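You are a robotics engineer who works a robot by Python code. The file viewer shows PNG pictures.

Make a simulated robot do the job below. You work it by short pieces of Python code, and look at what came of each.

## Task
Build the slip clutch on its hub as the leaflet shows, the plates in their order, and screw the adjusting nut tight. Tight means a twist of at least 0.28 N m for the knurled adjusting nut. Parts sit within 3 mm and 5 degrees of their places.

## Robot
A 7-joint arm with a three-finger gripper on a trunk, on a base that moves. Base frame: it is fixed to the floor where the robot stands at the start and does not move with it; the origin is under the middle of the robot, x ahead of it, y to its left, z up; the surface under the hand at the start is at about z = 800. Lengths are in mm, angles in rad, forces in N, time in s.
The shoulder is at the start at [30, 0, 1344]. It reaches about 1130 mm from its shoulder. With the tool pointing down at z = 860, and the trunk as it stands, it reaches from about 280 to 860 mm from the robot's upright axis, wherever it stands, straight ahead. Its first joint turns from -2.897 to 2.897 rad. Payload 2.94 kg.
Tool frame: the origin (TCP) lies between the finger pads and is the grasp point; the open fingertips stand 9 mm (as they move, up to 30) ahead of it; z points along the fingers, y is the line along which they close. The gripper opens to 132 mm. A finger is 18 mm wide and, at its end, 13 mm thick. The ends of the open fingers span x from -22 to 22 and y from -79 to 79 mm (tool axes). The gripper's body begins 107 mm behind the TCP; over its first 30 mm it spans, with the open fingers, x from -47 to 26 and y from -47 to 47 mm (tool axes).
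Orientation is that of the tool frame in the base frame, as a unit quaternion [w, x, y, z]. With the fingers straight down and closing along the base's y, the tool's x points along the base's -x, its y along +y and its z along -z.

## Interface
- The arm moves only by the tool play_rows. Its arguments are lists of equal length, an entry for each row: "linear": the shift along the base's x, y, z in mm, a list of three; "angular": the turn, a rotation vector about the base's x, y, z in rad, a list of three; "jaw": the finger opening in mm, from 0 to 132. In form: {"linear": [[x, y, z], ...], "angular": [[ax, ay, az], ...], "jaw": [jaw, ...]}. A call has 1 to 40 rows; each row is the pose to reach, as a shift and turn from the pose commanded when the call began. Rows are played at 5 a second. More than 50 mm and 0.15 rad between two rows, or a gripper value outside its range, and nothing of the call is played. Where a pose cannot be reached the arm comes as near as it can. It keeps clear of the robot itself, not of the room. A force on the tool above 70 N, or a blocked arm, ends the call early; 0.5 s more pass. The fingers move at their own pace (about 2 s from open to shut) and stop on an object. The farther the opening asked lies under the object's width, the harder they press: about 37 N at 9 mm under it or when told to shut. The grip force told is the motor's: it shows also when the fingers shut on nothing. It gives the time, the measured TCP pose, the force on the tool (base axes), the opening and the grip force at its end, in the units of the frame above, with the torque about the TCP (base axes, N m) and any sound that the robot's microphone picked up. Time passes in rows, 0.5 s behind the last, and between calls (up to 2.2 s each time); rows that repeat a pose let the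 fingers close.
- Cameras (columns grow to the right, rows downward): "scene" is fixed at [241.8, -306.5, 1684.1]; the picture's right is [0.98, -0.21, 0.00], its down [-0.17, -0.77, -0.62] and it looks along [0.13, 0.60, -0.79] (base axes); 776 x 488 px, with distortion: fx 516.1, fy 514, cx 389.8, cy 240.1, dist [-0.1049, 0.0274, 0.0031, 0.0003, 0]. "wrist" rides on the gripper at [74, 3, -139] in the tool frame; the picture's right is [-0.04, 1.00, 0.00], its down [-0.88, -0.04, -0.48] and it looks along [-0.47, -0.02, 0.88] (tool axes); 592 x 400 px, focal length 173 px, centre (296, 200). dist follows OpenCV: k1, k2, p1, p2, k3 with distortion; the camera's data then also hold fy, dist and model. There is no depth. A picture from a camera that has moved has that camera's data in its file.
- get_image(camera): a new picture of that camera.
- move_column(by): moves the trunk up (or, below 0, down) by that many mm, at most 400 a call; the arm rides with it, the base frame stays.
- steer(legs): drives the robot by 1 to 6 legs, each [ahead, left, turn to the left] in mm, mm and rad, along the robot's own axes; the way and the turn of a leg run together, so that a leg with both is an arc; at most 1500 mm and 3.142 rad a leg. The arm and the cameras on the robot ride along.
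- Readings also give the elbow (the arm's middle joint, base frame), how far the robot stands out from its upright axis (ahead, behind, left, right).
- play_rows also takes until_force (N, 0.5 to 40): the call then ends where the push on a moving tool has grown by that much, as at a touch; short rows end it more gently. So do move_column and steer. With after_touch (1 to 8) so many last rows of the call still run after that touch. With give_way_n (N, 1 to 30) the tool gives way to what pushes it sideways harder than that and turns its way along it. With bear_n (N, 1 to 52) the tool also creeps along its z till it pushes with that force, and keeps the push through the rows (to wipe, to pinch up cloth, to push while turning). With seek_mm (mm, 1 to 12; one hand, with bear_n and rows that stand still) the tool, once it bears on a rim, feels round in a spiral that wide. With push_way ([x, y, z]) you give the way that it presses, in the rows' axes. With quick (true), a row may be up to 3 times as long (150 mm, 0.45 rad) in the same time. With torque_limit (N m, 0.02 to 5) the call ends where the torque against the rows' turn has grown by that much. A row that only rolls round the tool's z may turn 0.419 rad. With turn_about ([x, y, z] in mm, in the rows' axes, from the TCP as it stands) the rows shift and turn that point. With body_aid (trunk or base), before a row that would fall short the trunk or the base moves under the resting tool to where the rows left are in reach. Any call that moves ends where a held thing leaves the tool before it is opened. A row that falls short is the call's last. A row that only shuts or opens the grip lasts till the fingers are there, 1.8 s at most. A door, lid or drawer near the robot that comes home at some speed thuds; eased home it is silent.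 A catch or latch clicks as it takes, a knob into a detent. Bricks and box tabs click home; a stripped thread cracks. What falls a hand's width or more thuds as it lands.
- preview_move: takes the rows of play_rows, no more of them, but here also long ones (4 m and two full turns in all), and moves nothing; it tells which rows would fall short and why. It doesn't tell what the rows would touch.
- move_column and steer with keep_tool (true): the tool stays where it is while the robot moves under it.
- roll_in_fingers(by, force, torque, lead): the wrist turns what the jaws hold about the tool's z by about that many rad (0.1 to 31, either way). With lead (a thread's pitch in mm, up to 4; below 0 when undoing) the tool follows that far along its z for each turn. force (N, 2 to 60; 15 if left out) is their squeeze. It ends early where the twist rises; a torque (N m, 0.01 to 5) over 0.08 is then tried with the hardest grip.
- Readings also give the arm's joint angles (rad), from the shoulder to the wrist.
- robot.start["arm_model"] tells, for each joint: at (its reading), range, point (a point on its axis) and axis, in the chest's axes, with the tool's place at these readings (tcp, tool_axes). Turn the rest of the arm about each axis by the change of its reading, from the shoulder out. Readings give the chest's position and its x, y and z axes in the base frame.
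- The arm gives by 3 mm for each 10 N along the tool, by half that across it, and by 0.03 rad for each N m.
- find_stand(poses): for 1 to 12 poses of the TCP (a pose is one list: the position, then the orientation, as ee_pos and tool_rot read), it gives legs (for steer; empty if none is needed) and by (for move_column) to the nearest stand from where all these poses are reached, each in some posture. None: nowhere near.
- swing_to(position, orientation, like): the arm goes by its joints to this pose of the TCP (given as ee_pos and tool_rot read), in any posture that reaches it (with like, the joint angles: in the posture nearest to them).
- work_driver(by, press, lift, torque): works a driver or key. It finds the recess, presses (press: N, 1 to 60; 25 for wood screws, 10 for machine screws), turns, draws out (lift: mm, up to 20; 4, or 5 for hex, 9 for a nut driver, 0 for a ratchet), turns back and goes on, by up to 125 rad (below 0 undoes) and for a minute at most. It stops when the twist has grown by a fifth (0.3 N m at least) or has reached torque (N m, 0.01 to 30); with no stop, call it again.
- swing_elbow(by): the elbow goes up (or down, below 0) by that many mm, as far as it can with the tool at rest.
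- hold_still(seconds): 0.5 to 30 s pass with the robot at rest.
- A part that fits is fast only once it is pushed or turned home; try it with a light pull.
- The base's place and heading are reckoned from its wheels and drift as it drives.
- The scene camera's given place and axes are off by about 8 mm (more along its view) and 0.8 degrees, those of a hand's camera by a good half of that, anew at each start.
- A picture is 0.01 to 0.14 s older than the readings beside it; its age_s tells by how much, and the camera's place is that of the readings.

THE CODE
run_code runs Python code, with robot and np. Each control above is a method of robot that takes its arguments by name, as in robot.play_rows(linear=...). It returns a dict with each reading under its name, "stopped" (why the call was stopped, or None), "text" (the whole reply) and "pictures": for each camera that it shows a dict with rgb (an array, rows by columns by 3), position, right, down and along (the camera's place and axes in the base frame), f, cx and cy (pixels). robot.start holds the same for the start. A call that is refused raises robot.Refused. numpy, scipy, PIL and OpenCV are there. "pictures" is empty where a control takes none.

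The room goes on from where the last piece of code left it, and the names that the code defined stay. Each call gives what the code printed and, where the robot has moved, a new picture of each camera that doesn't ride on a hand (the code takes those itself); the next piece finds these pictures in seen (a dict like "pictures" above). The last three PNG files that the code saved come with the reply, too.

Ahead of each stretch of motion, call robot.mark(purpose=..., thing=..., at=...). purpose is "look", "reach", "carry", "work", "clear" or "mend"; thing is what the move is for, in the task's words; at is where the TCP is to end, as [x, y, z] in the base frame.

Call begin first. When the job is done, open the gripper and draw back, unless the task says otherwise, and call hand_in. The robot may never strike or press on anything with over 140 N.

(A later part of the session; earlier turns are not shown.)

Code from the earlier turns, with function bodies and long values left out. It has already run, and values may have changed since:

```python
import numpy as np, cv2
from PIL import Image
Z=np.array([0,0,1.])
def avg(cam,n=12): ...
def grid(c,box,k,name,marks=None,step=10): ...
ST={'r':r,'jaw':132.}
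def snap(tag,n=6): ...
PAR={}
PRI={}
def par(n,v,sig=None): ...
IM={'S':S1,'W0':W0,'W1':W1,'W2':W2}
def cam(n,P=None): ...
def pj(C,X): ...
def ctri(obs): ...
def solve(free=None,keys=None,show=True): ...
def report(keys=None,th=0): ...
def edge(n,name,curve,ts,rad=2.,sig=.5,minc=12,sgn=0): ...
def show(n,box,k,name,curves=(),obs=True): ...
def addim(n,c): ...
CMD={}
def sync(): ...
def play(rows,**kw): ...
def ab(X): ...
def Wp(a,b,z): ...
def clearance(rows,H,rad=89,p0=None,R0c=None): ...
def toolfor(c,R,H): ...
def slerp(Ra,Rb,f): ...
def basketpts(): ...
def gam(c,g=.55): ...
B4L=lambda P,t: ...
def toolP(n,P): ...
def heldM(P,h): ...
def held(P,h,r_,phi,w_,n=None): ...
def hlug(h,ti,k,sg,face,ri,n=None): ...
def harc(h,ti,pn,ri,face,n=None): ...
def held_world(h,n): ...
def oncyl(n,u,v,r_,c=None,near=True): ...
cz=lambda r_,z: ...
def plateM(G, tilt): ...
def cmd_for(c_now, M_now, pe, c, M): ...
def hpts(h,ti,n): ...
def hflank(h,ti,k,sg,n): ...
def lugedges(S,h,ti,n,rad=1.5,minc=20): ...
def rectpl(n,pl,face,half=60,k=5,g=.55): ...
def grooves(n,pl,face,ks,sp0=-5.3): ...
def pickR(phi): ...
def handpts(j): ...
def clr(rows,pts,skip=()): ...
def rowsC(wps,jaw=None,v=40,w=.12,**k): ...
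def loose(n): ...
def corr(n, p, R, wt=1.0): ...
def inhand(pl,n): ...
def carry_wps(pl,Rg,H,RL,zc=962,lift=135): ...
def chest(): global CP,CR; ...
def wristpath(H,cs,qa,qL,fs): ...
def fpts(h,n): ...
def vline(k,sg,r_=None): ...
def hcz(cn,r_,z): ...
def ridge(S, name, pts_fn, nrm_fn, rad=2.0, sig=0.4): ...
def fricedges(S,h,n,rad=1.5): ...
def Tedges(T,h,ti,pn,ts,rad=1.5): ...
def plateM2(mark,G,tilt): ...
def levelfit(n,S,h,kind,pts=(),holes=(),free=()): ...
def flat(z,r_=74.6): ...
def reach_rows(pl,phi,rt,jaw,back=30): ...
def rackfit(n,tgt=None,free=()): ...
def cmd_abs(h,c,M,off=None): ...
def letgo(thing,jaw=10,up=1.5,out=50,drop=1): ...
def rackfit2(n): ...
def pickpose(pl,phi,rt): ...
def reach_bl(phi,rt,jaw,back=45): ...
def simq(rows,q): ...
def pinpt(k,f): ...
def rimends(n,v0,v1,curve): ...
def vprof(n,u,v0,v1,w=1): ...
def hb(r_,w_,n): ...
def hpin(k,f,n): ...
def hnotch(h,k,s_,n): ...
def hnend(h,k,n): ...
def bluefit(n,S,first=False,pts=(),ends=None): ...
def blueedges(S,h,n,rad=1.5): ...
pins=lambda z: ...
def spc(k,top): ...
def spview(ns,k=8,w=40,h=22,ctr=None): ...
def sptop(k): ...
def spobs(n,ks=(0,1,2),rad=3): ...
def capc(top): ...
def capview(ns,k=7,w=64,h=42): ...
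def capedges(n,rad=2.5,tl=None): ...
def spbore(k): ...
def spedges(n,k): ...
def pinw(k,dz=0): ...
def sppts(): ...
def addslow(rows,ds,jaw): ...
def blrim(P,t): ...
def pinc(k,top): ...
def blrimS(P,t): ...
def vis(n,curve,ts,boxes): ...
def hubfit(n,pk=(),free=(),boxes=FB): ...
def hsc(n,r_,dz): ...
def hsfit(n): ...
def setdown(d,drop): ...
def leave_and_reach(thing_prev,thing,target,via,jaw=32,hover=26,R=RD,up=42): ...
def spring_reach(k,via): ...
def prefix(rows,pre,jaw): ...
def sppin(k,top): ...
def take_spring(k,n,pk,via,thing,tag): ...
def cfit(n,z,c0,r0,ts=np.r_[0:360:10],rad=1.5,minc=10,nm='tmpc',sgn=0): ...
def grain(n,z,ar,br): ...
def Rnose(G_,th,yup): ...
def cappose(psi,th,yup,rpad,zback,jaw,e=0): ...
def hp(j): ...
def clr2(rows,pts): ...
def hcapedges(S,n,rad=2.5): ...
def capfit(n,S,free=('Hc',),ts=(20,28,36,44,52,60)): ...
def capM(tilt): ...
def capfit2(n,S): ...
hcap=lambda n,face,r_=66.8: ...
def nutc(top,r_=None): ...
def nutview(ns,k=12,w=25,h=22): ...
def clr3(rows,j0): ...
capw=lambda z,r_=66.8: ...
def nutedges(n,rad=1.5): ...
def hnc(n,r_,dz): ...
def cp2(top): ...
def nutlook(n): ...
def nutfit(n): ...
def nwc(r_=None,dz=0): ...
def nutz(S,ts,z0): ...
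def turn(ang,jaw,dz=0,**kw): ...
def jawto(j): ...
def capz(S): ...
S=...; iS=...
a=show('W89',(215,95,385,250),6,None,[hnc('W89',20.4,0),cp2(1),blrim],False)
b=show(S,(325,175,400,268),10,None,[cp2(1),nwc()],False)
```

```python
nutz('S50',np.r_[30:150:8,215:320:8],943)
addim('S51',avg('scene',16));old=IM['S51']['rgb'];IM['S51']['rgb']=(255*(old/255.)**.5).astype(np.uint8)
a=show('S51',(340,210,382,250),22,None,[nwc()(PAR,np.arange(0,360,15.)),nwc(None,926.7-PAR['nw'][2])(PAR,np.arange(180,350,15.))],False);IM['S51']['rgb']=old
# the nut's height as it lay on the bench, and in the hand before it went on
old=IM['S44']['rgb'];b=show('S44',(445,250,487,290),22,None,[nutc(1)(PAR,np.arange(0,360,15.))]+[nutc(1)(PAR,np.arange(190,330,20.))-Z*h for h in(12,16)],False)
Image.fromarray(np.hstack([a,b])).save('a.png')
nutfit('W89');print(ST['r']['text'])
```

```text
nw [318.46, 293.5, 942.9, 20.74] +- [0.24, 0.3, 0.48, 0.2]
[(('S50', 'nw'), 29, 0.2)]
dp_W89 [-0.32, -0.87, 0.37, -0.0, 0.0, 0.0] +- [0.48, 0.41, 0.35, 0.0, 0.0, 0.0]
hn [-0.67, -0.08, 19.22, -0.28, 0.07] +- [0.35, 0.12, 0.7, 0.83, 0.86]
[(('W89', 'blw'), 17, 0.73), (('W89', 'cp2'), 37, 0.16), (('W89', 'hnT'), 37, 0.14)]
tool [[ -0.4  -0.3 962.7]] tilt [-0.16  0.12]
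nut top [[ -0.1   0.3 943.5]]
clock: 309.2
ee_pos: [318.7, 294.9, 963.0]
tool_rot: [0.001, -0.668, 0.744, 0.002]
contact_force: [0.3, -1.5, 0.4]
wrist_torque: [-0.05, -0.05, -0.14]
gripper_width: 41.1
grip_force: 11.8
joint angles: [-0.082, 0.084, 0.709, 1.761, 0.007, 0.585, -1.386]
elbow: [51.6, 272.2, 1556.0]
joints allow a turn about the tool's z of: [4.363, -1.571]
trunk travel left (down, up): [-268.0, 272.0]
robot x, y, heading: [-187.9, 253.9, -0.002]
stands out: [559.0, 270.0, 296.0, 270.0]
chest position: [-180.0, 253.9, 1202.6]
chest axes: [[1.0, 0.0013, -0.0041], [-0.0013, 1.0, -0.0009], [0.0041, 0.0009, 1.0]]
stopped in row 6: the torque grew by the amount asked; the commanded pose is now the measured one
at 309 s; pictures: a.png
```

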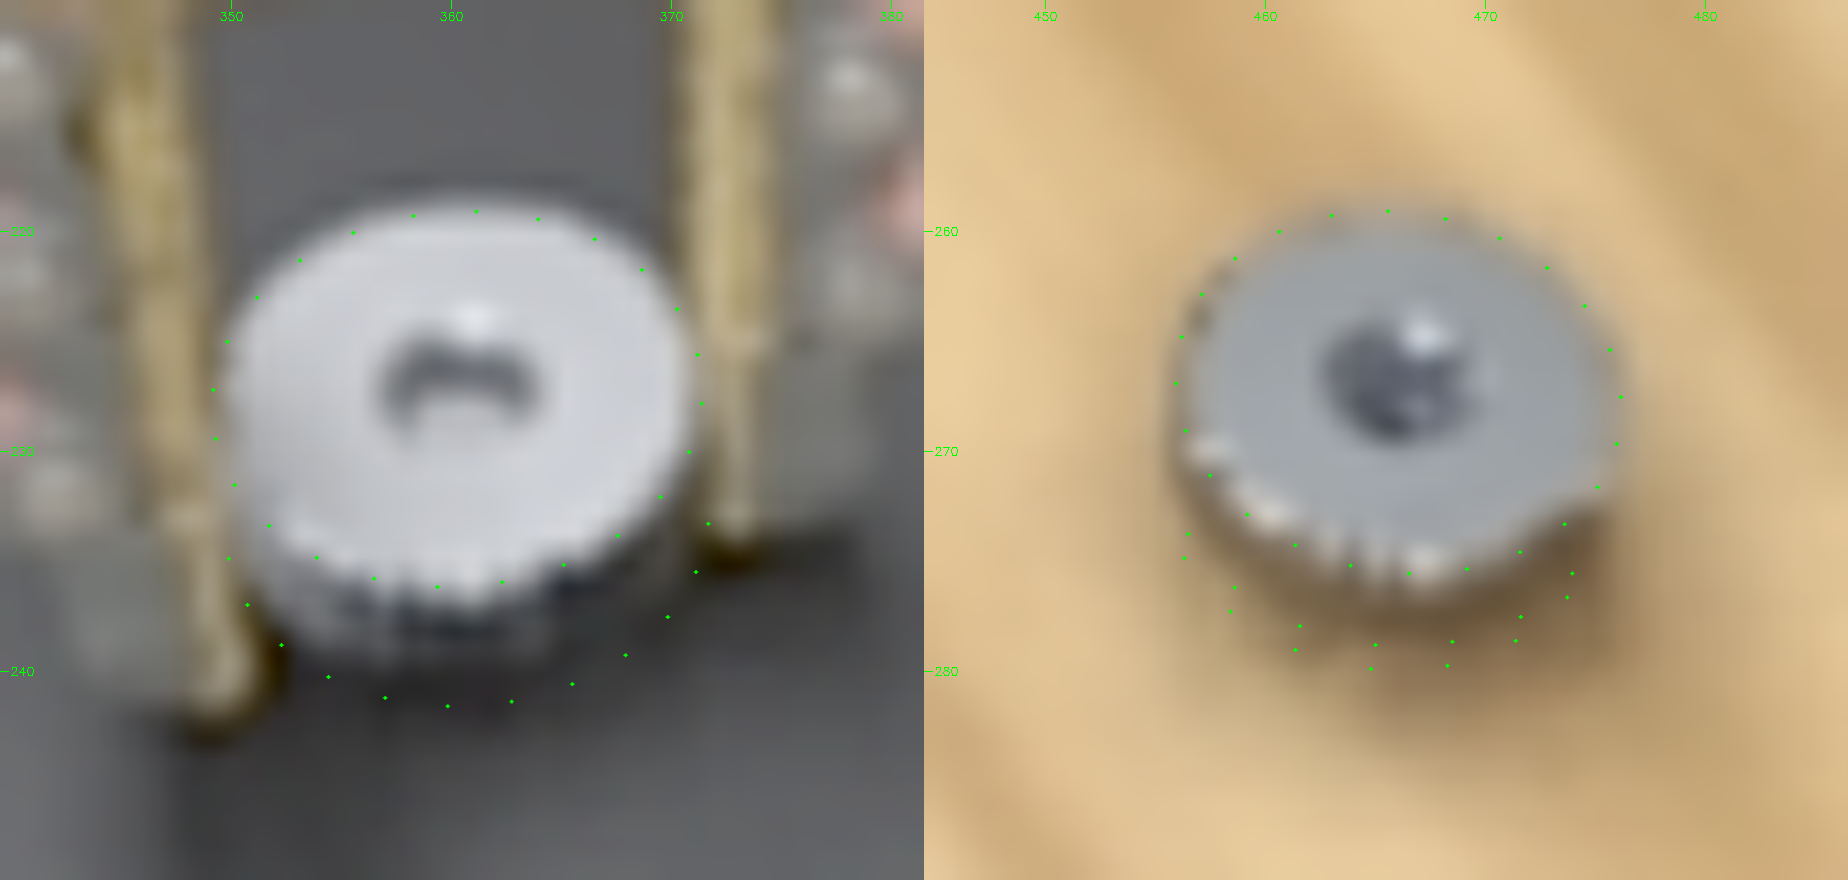

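```python
r=robot.roll_in_fingers(by=5,force=15,lead=1.75,torque=.4);ST['r']=r;sync();print(r['text'])
addim('S52',avg('scene',12));addim('W90',snap('W90',10));loose('W90');print('cap top',capz('S52'))
a=show('W90',(215,95,385,250),6,None,[],False)
b=show('S52',(325,175,400,268),10,None,[cp2(1),nwc()],False)
Image.fromarray(np.hstack([a,b])).save('a.png')
```

```text
clock: 321.3
ee_pos: [318.6, 295.2, 963.0]
tool_rot: [0.0, -0.512, 0.859, 0.002]
contact_force: [0.4, -0.1, -0.4]
mean force: [0.1, -0.51, -0.44]
wrist_torque: [-0.02, -0.01, 0.0]
gripper_width: 61.4
grip_force: 0.0
joint angles: [-0.08, 0.086, 0.705, 1.761, 0.007, 0.586, -0.997]
elbow: [51.6, 272.2, 1556.0]
trunk travel left (down, up): [-268.0, 272.0]
robot x, y, heading: [-187.9, 254.0, -0.002]
stands out: [560.0, 270.0, 296.0, 270.0]
chest position: [-180.1, 254.4, 1202.6]
chest axes: [[1.0, 0.0015, -0.004], [-0.0015, 1.0, -0.0013], [0.004, 0.0013, 1.0]]
fingers rolled: 0.279
strokes: 2
stopped: the twist at the wrist rose to the torque asked for
cap top 929.5
at 321 s; pictures: scene, a.png
```

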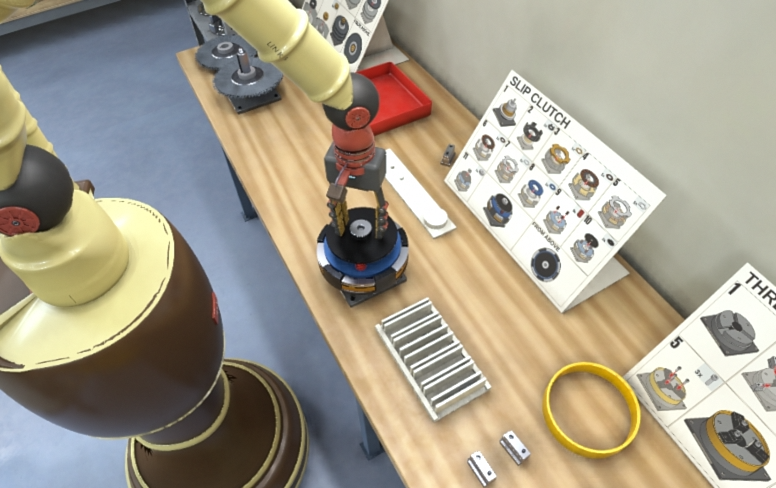

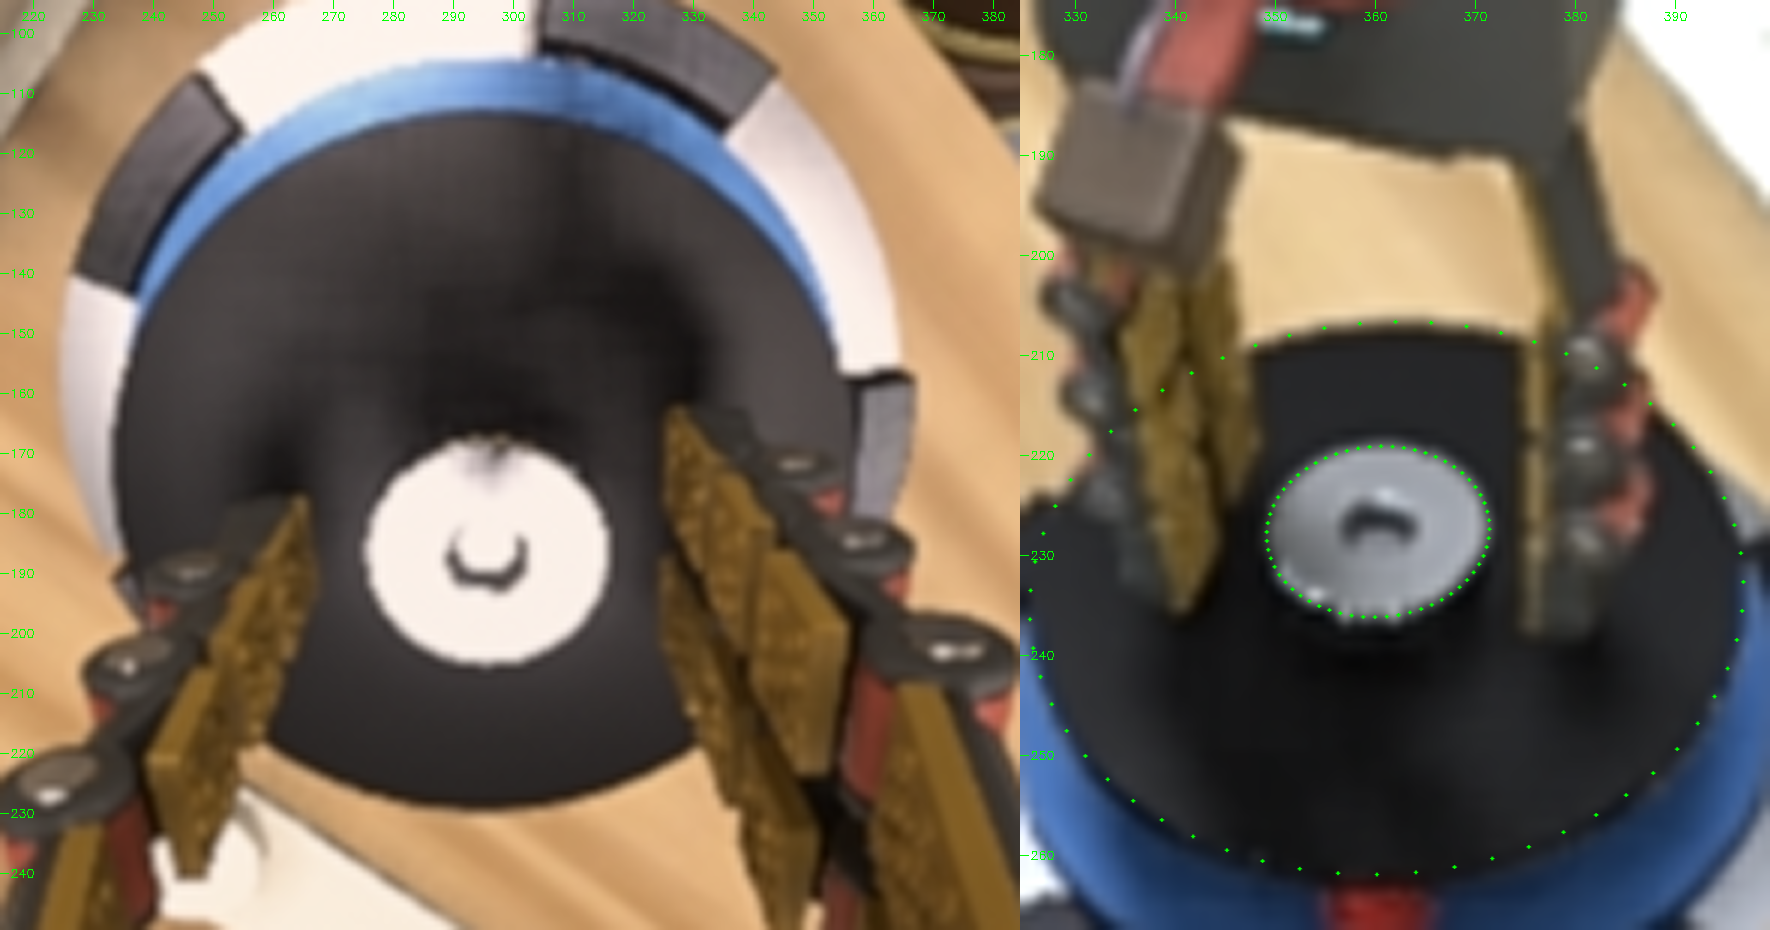

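```python
NUT3=np.r_[PAR['nut'][:2],812]
c=[]
for n in IM:
    if n[0]=='W' and n[1:].isdigit() and int(n[1:])<83:
        C=cam(n);d=(NUT3-C['p'])@C['R'][:,2];uv=pj(C,NUT3)[0];el=np.degrees(np.arcsin((C['p'][2]-812)/np.linalg.norm(C['p']-NUT3)))
        if d>10 and 5<uv[0]<587 and 5<uv[1]<295 and el<42: c.append(n);print(n,round(d),np.round(uv),round(el),end='; ')
def nv(n,k=14,w=22,h=20):
    u,v=pj(cam(n),NUT3)[0];u=int(np.clip(u,w,592-w));v=int(v)
    im=show(n,(u-w,v-h,u+w,v+h),k,None,[nutc(1)(PAR,np.arange(0,360,30.))],False);cv2.putText(im,n,(30,50),0,.8,(0,0,255),2);return im
ims=[nv(n) for n in['W9','W10','W12','W3','W72','W65']]
Image.fromarray(np.vstack([np.hstack(ims[i:i+3]) for i in(0,3)])).save('a.png')
print();print([robot.get_image(camera='scene').get('wrist_torque') for i in range(4)])
```

```text
W3 375 [139. 290.] 26; W6 408 [145. 278.] 29; W7 408 [145. 278.] 29; W14 329 [244. 261.] 40; W15 321 [243. 263.] 39; W16 323 [243. 263.] 39; W17 341 [244. 251.] 37; W22 415 [362. 219.] 21; W23 415 [337. 221.] 14; W24 418 [322. 222.] 12; W25 417 [321. 222.] 12; W26 471 [318. 209.] 11; W27 440 [315. 190.] 37; W28 410 [314. 194.] 35; W29 410 [315. 194.] 35; W30 421 [358. 218.] 20; W31 416 [338. 221.] 14; W32 421 [327. 220.] 12; W33 466 [325. 210.] 11; W37 437 [334. 216.] 13; W38 436 [329. 217.] 12; W39 433 [328. 218.] 12; W40 432 [326. 219.] 11; W41 476 [324. 208.] 11; W42 439 [328. 189.] 36; W43 408 [330. 195.] 34; W44 409 [330. 194.] 35; W45 418 [339. 219.] 15; W46 418 [331. 222.] 13; W47 458 [329. 211.] 13; W51 432 [336. 217.] 14; W52 432 [331. 217.] 13; W53 438 [328. 216.] 12; W54 454 [326. 212.] 11; W55 450 [331. 213.] 13; W56 446 [331. 214.] 13; W60 415 [338. 221.] 17; W61 410 [337. 223.] 16; W62 411 [332. 223.] 15; W63 457 [328. 211.] 15; W64 208 [ 50. 171.]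 34; W65 184 [ 18. 177.] 30; W68 207 [ 11. 173.] 30; W69 379 [230. 255.] 41; W70 368 [229. 260.] 39; W77 260 [272.  73.] 12; W78 252 [266.  72.] 11; W79 236 [271.  68.] 12; W80 251 [298.  71.] 19; W81 356 [368. 260.] 20; W82 355 [355. 260.] 16; 
[None, None, None, None]
at 321 s; pictures: a.png
```

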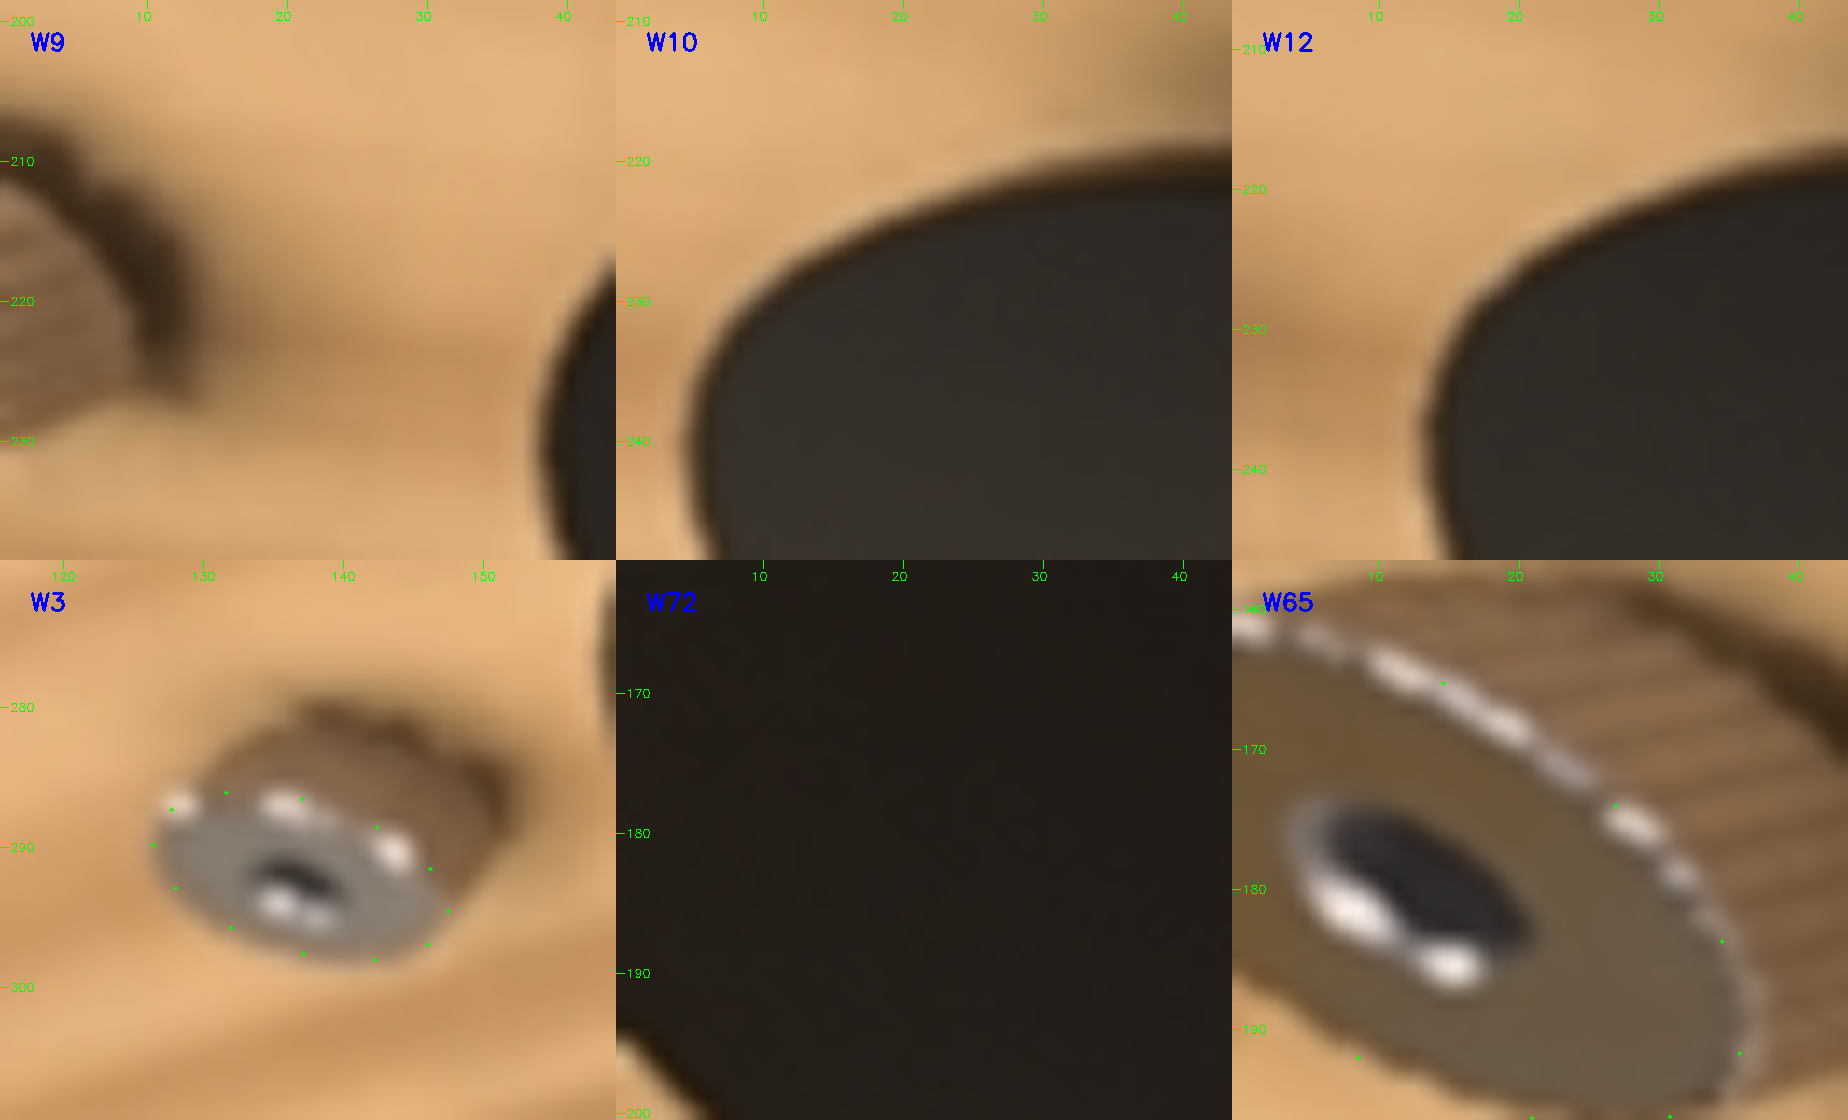

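```python
def nv2(n,box,k):
    t=np.arange(0,360,15.);im=show(n,box,k,None,[nutc(1)(PAR,t)]+[nutc(1)(PAR,np.arange(60,200,10.))-Z*h for h in(11,16)],False);cv2.putText(im,n,(30,50),0,.8,(0,0,255),2);return im
Image.fromarray(np.hstack([nv2('W64',(15,135,95,205),12),nv2('W65',(0,140,80,210),12)])).save('a.png')
# bench level: grain between pictures taken far apart, and the bottom corner of the hub's base in two pictures
for n1,n2,ar,br in[('W83','W57',(95,150),(-230,-150)),('W83','W58',(95,150),(-230,-150)),('W64','W73',(100,160),(110,170)),('W65','W76',(100,160),(110,170)),('W83','W66',(215,260),(-240,-160))]:
    zs=np.arange(794,810,.5);cc=[(grain(n1,z,ar,br)*grain(n2,z,ar,br)).mean() for z in zs];print(n1,n2,zs[np.argmax(cc)],round(max(cc),3))
X,e=ctri([('W77',354.6,119.2),('W81',450.5,233.0),('W60',400.3,230.6)]);print('base bottom corner',ab(X),e)
X,e=ctri([('W77',341.3,120.3),('W81',439.5,233.0),('W60',392.2,231.0)]);print('base top corner',ab(X),e)
```

```text
W83 W57 809.5 0.387
W83 W58 798.5 0.362
W64 W73 801.5 0.953
W65 W76 801.5 0.942
W83 W66 803.0 -0.026
base bottom corner [[ 64.7  63.4 799.5]] [array([-1. , -0.6]), array([ 0.6, -0.2]), array([0.3, 0.3])]
base top corner [[ 64.   63.6 810.4]] [array([-0.8, -1. ]), array([ 0.7, -0.2]), array([0.1, 0.5])]
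at 321 s; pictures: a.png
```

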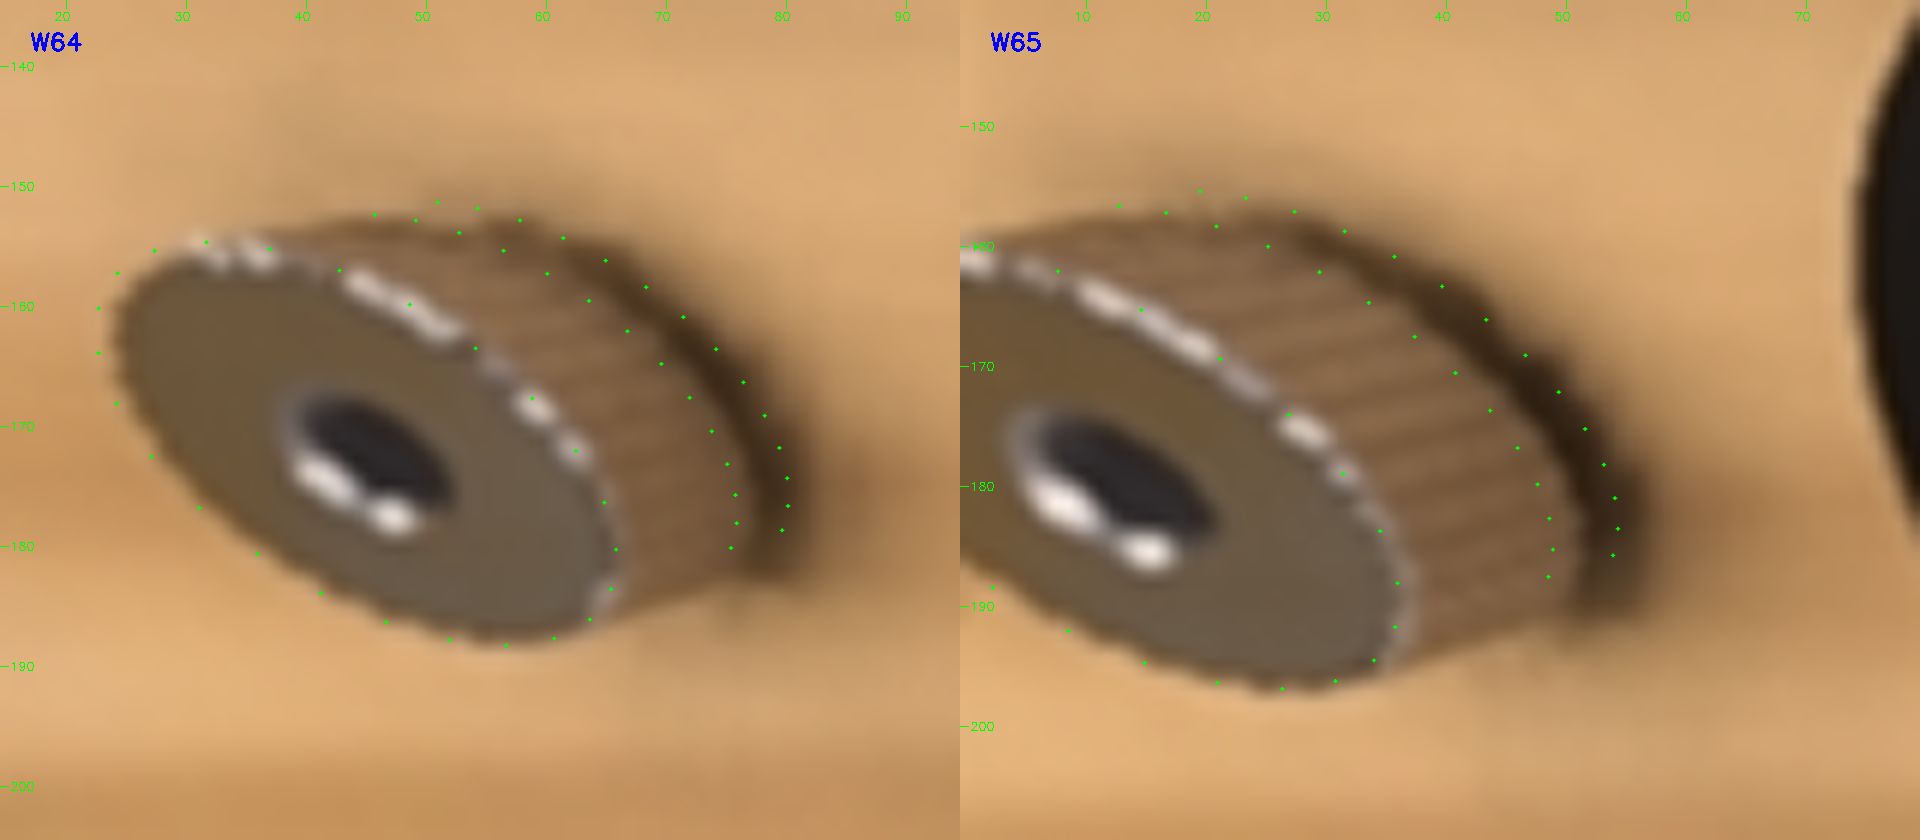

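```python
robot.mark(purpose='work',thing='knurled adjusting nut',at=CMD['p'].tolist())
r=jawto(30)
def nudge(a):
    rows=dict(linear=[[0,0,0]]*4,angular=[[0,0,-a*f] for f in(.35,.7,1,1)],jaw=[30]*4)
    r=robot.play_rows(**rows);ST['r']=r;sync();print('t',r['clock'],'F',r['contact_force'],'T',r['wrist_torque'],'w',r['gripper_width'],r['grip_force'],'q7',r['joint angles'][6],r['stopped'],r.get('sound',''));return r
print('q7',r['joint angles'][6])
r=nudge(.015)
```

```text
jaw 322.5 41.4 36.7 [2.7, -0.7, -0.5] [-0.01, -0.01, -0.08]
q7 -0.991
t 323.4 F [1.9, 1.0, 1.6] T [0.02, -0.01, 0.17] w 41.4 37.0 q7 -0.99 None
at 323 s; pictures: scene
```

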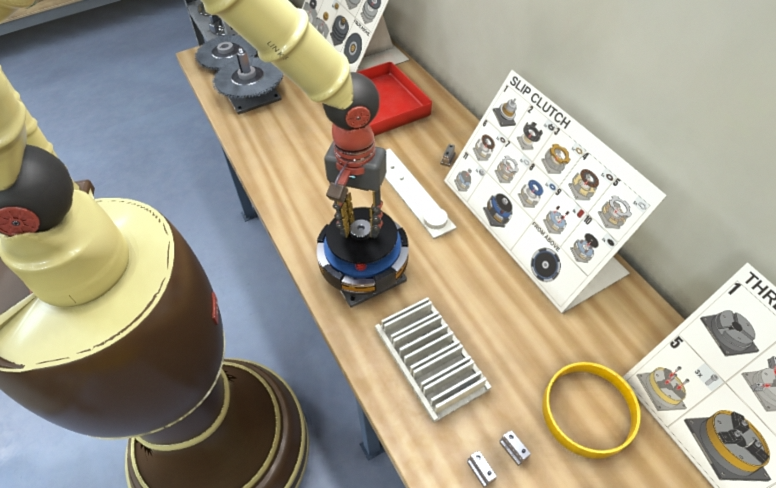

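```python
r=nudge(.013)
```

```text
t 324.3 F [0.5, 2.5, -0.2] T [0.11, -0.02, 0.33] w 41.4 37.0 q7 -0.979 None
at 324 s; pictures: scene
```

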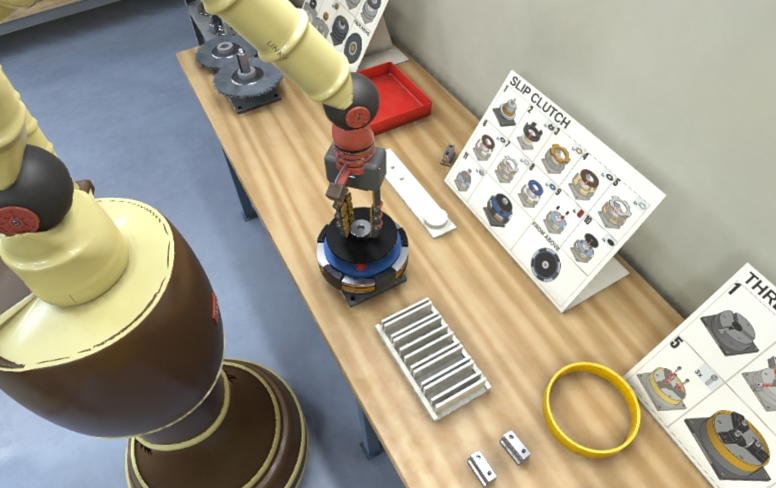

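```python
r=nudge(.012)
```

```text
t 325.2 F [-0.8, 0.4, 3.1] T [-0.02, -0.08, 0.34] w 41.4 37.0 q7 -0.969 None
at 325 s; pictures: scene
```

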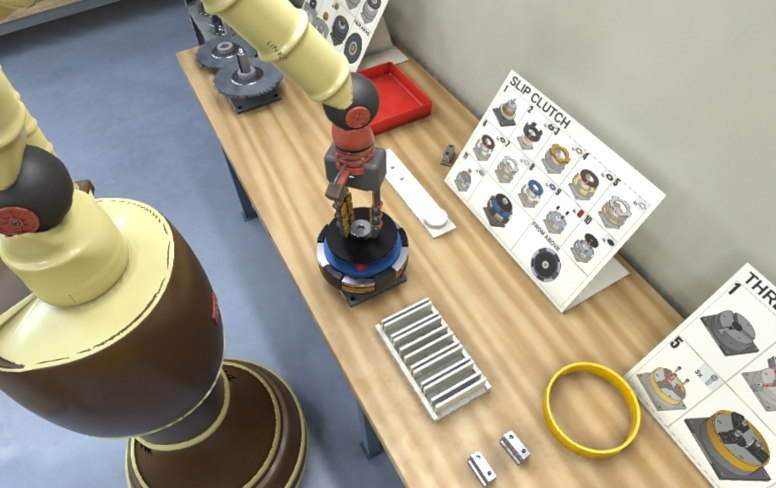

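```python
a=.09;fs=list(np.linspace(1/7,1,7))+[1]
r=robot.play_rows(linear=[[0,0,0]]*len(fs),angular=[[0,0,-a*f] for f in fs],jaw=[30]*len(fs),torque_limit=.12);ST['r']=r;sync()
print('t',r['clock'],'F',r['contact_force'],'T',r['wrist_torque'],'w',r['gripper_width'],r['grip_force'],'q7',r['joint angles'][6],r['stopped'],r.get('sound',''));print(r['text'][-300:])
```

```text
t 328.0 F [1.1, -2.5, -0.4] T [0.03, -0.07, -0.08] w 41.4 37.3 q7 -0.881 stopped in row 8: the torque grew by the amount asked; the commanded pose is now the measured one 
 y, heading: [-187.9, 254.0, -0.002]
stands out: [560.0, 270.0, 296.0, 270.0]
chest position: [-180.3, 253.8, 1202.8]
chest axes: [[1.0, 0.0015, -0.0042], [-0.0015, 1.0, -0.0011], [0.0042, 0.0011, 1.0]]
stopped in row 8: the torque grew by the amount asked; the commanded pose is now the measured one
at 328 s; pictures: scene
```

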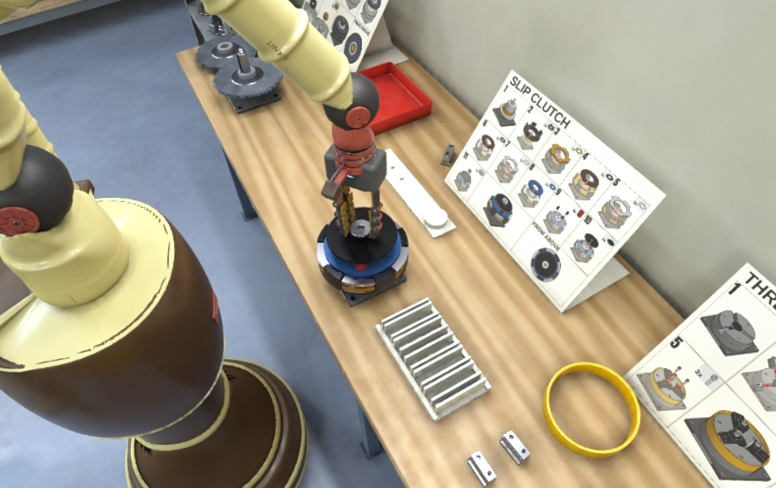

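```python
end=Wp(-30,70,1110)
rows=rowsC([(CMD['p']+Z*35,None),(end,None)],70,v=40);pv=robot.preview_move(**rows);print(pv['text'])
robot.mark(purpose='clear',thing='knurled adjusting nut',at=end.tolist())
r=jawto(56)
rows=rowsC([(CMD['p']+Z*35,None),(end,None)],70,v=40)
r=play(rows)
addim('S53',avg('scene',16));addim('W91',snap('W91',10));loose('W91');print('cap top',capz('S53'));nutz('S53',np.r_[0:360:10],943)
a=show('S53',(305,195,420,310),9,None,[],False)
u,v=pj(cam('W91'),Wp(0,0,900))[0].astype(int);b=show('W91',(u-52,v-57,u+53,v+58),9,None,[],False)
Image.fromarray(np.hstack([a,b])).save('a.png')
d=np.abs(IM['S53']['rgb'].astype(int)-IM['S']['rgb'].astype(int)).max(2)
Image.fromarray(np.vstack([IM['S']['rgb'],IM['S53']['rgb'],np.repeat(np.clip(d*3,0,255).astype(np.uint8)[...,None],3,2)])).save('b.png')
```

```text
every row is in reach
   jaw 328.9 56.4 0.0 [0.1, 0.5, -0.3] [0.01, -0.06, 0.0]
t 330.6 p [268.5, 352.2, 1106.9] F [0.6, 0.6, -0.2] T [-0.03, 0.01, -0.01] w 69.7 g 0.0 q [-0.227, -0.161, 0.564, 1.873, 0.002, 0.864, -0.744] stop None
   ["joints allow a turn about the tool's z of: [3.665, -2.269]"]
   meas-cmd [-1.28  0.14 -3.1 ] [-0.1  -0.31  0.  ]
cap top 926.5
nw [318.55, 293.49, 942.78, 20.63] +- [0.19, 0.3, 0.49, 0.17]
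[(('S53', 'nw'), 36, 0.18)]
at 331 s; pictures: scene, a.png, b.png
```

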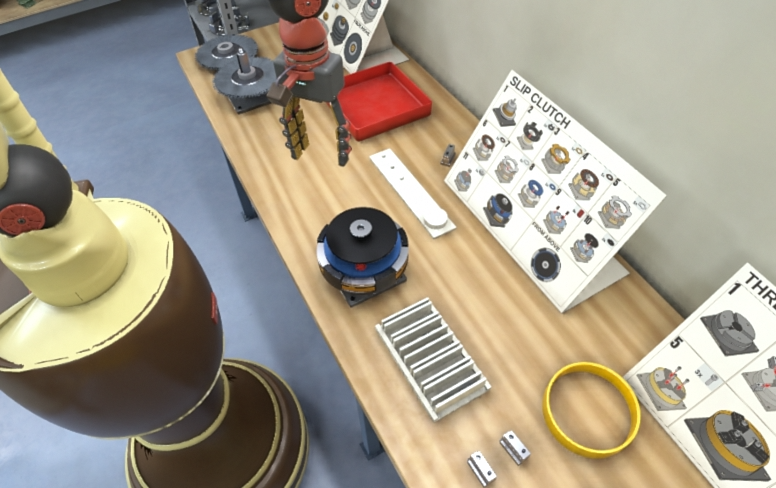

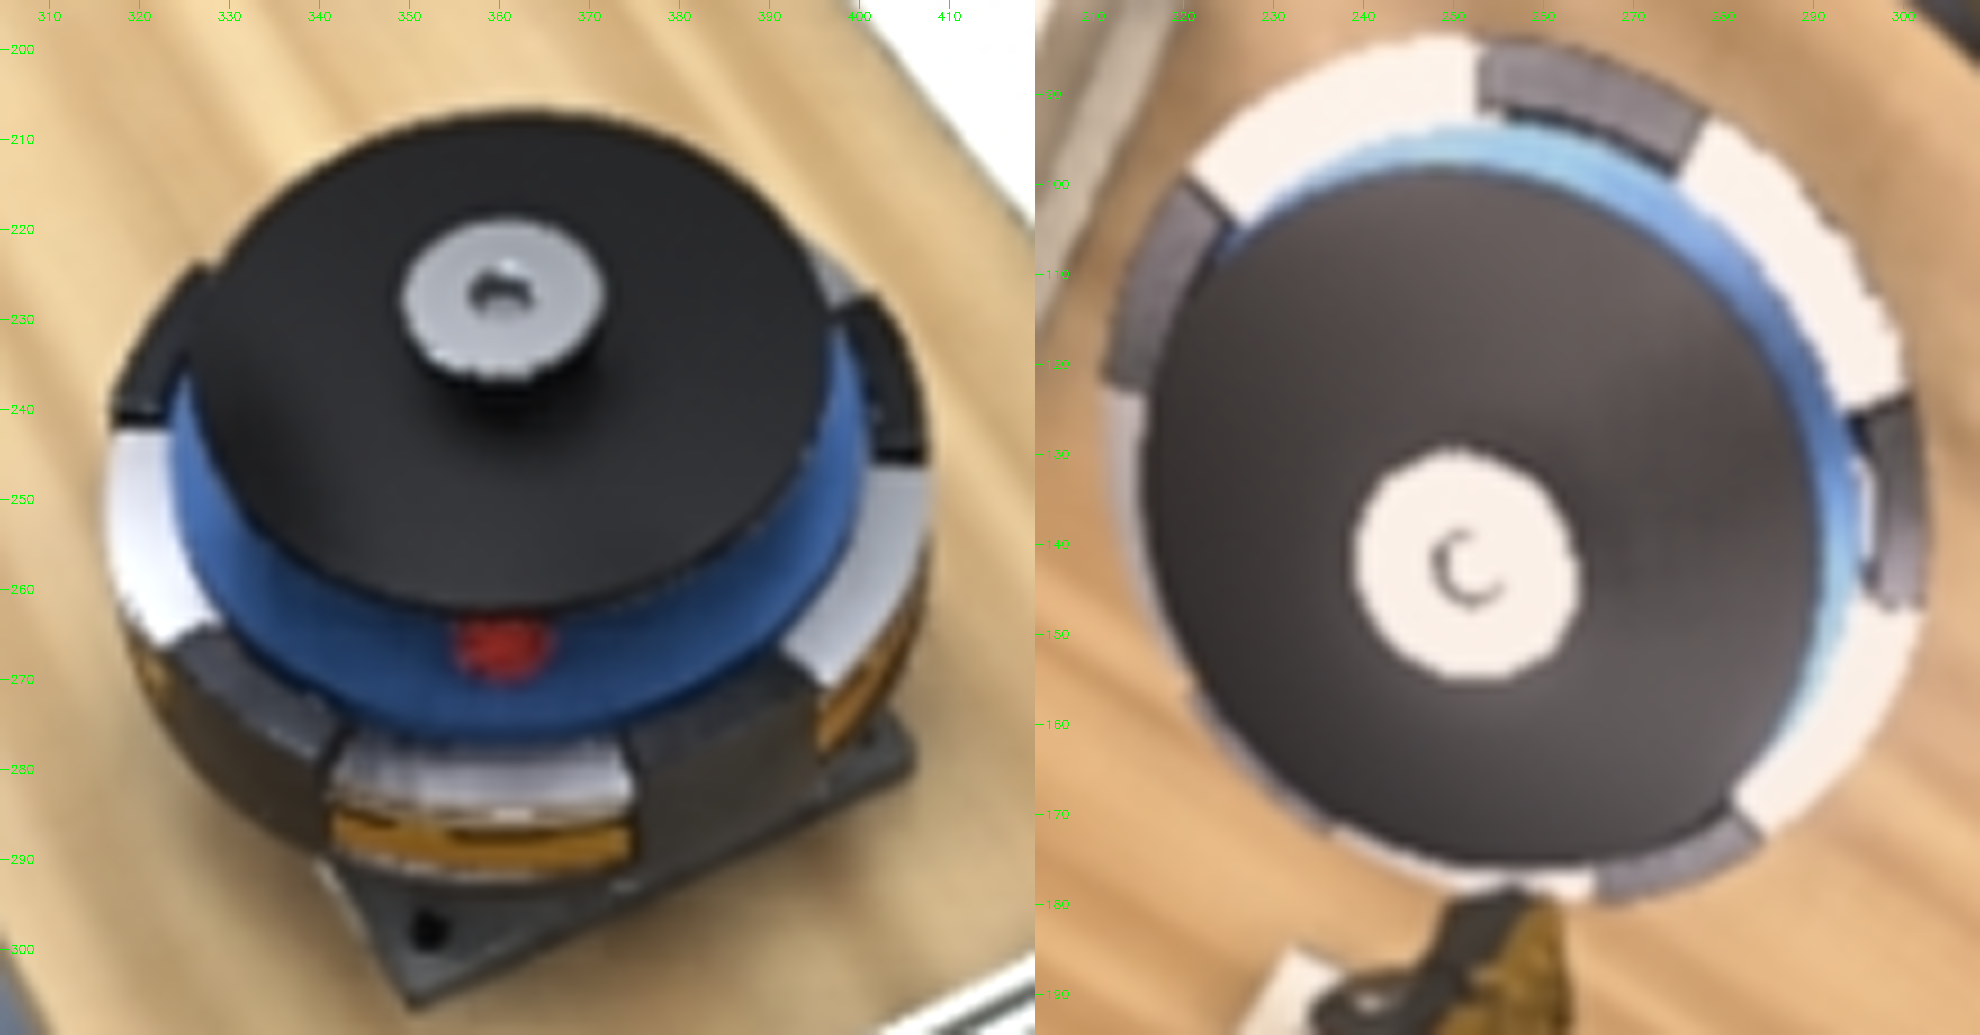

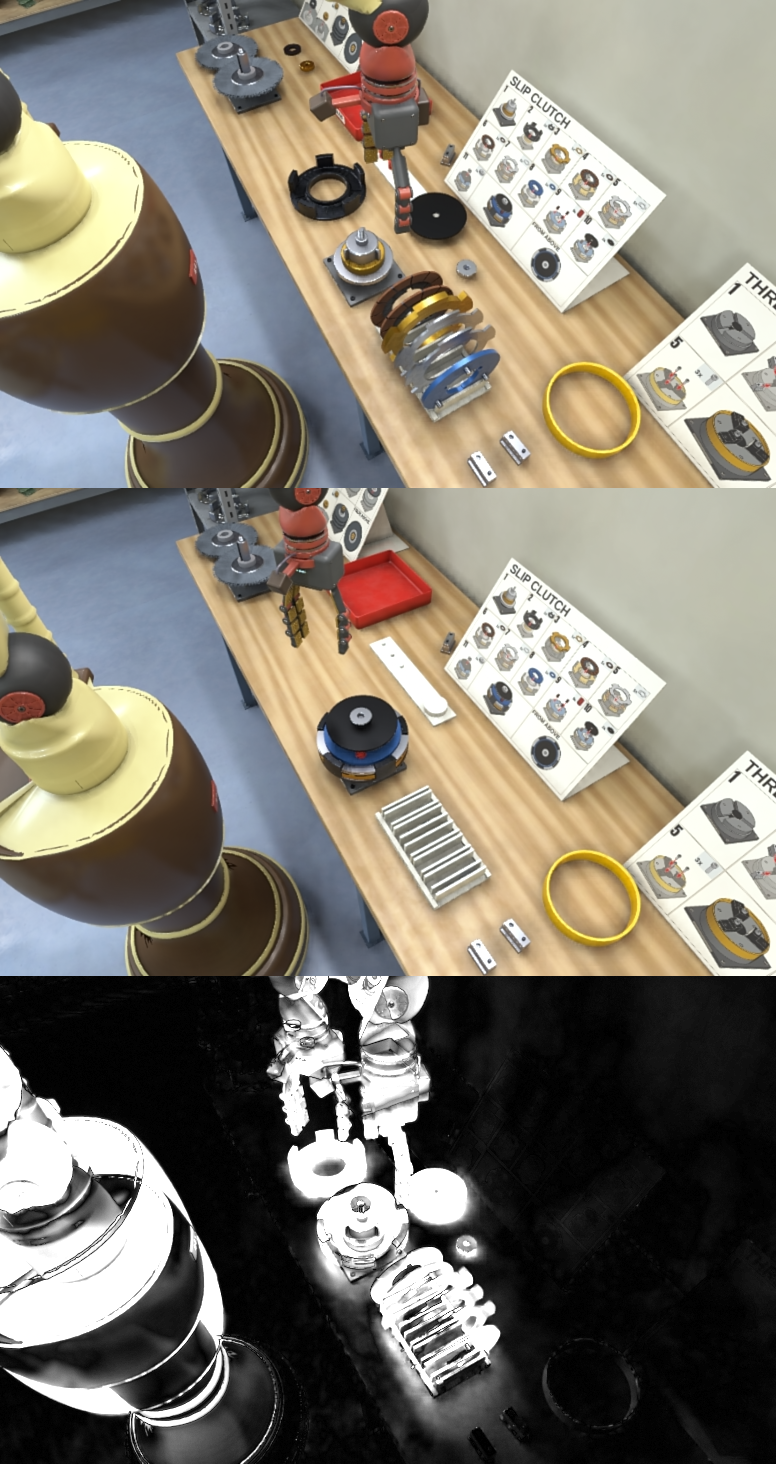

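Request:
hand_in()

```text
Handed in.
```

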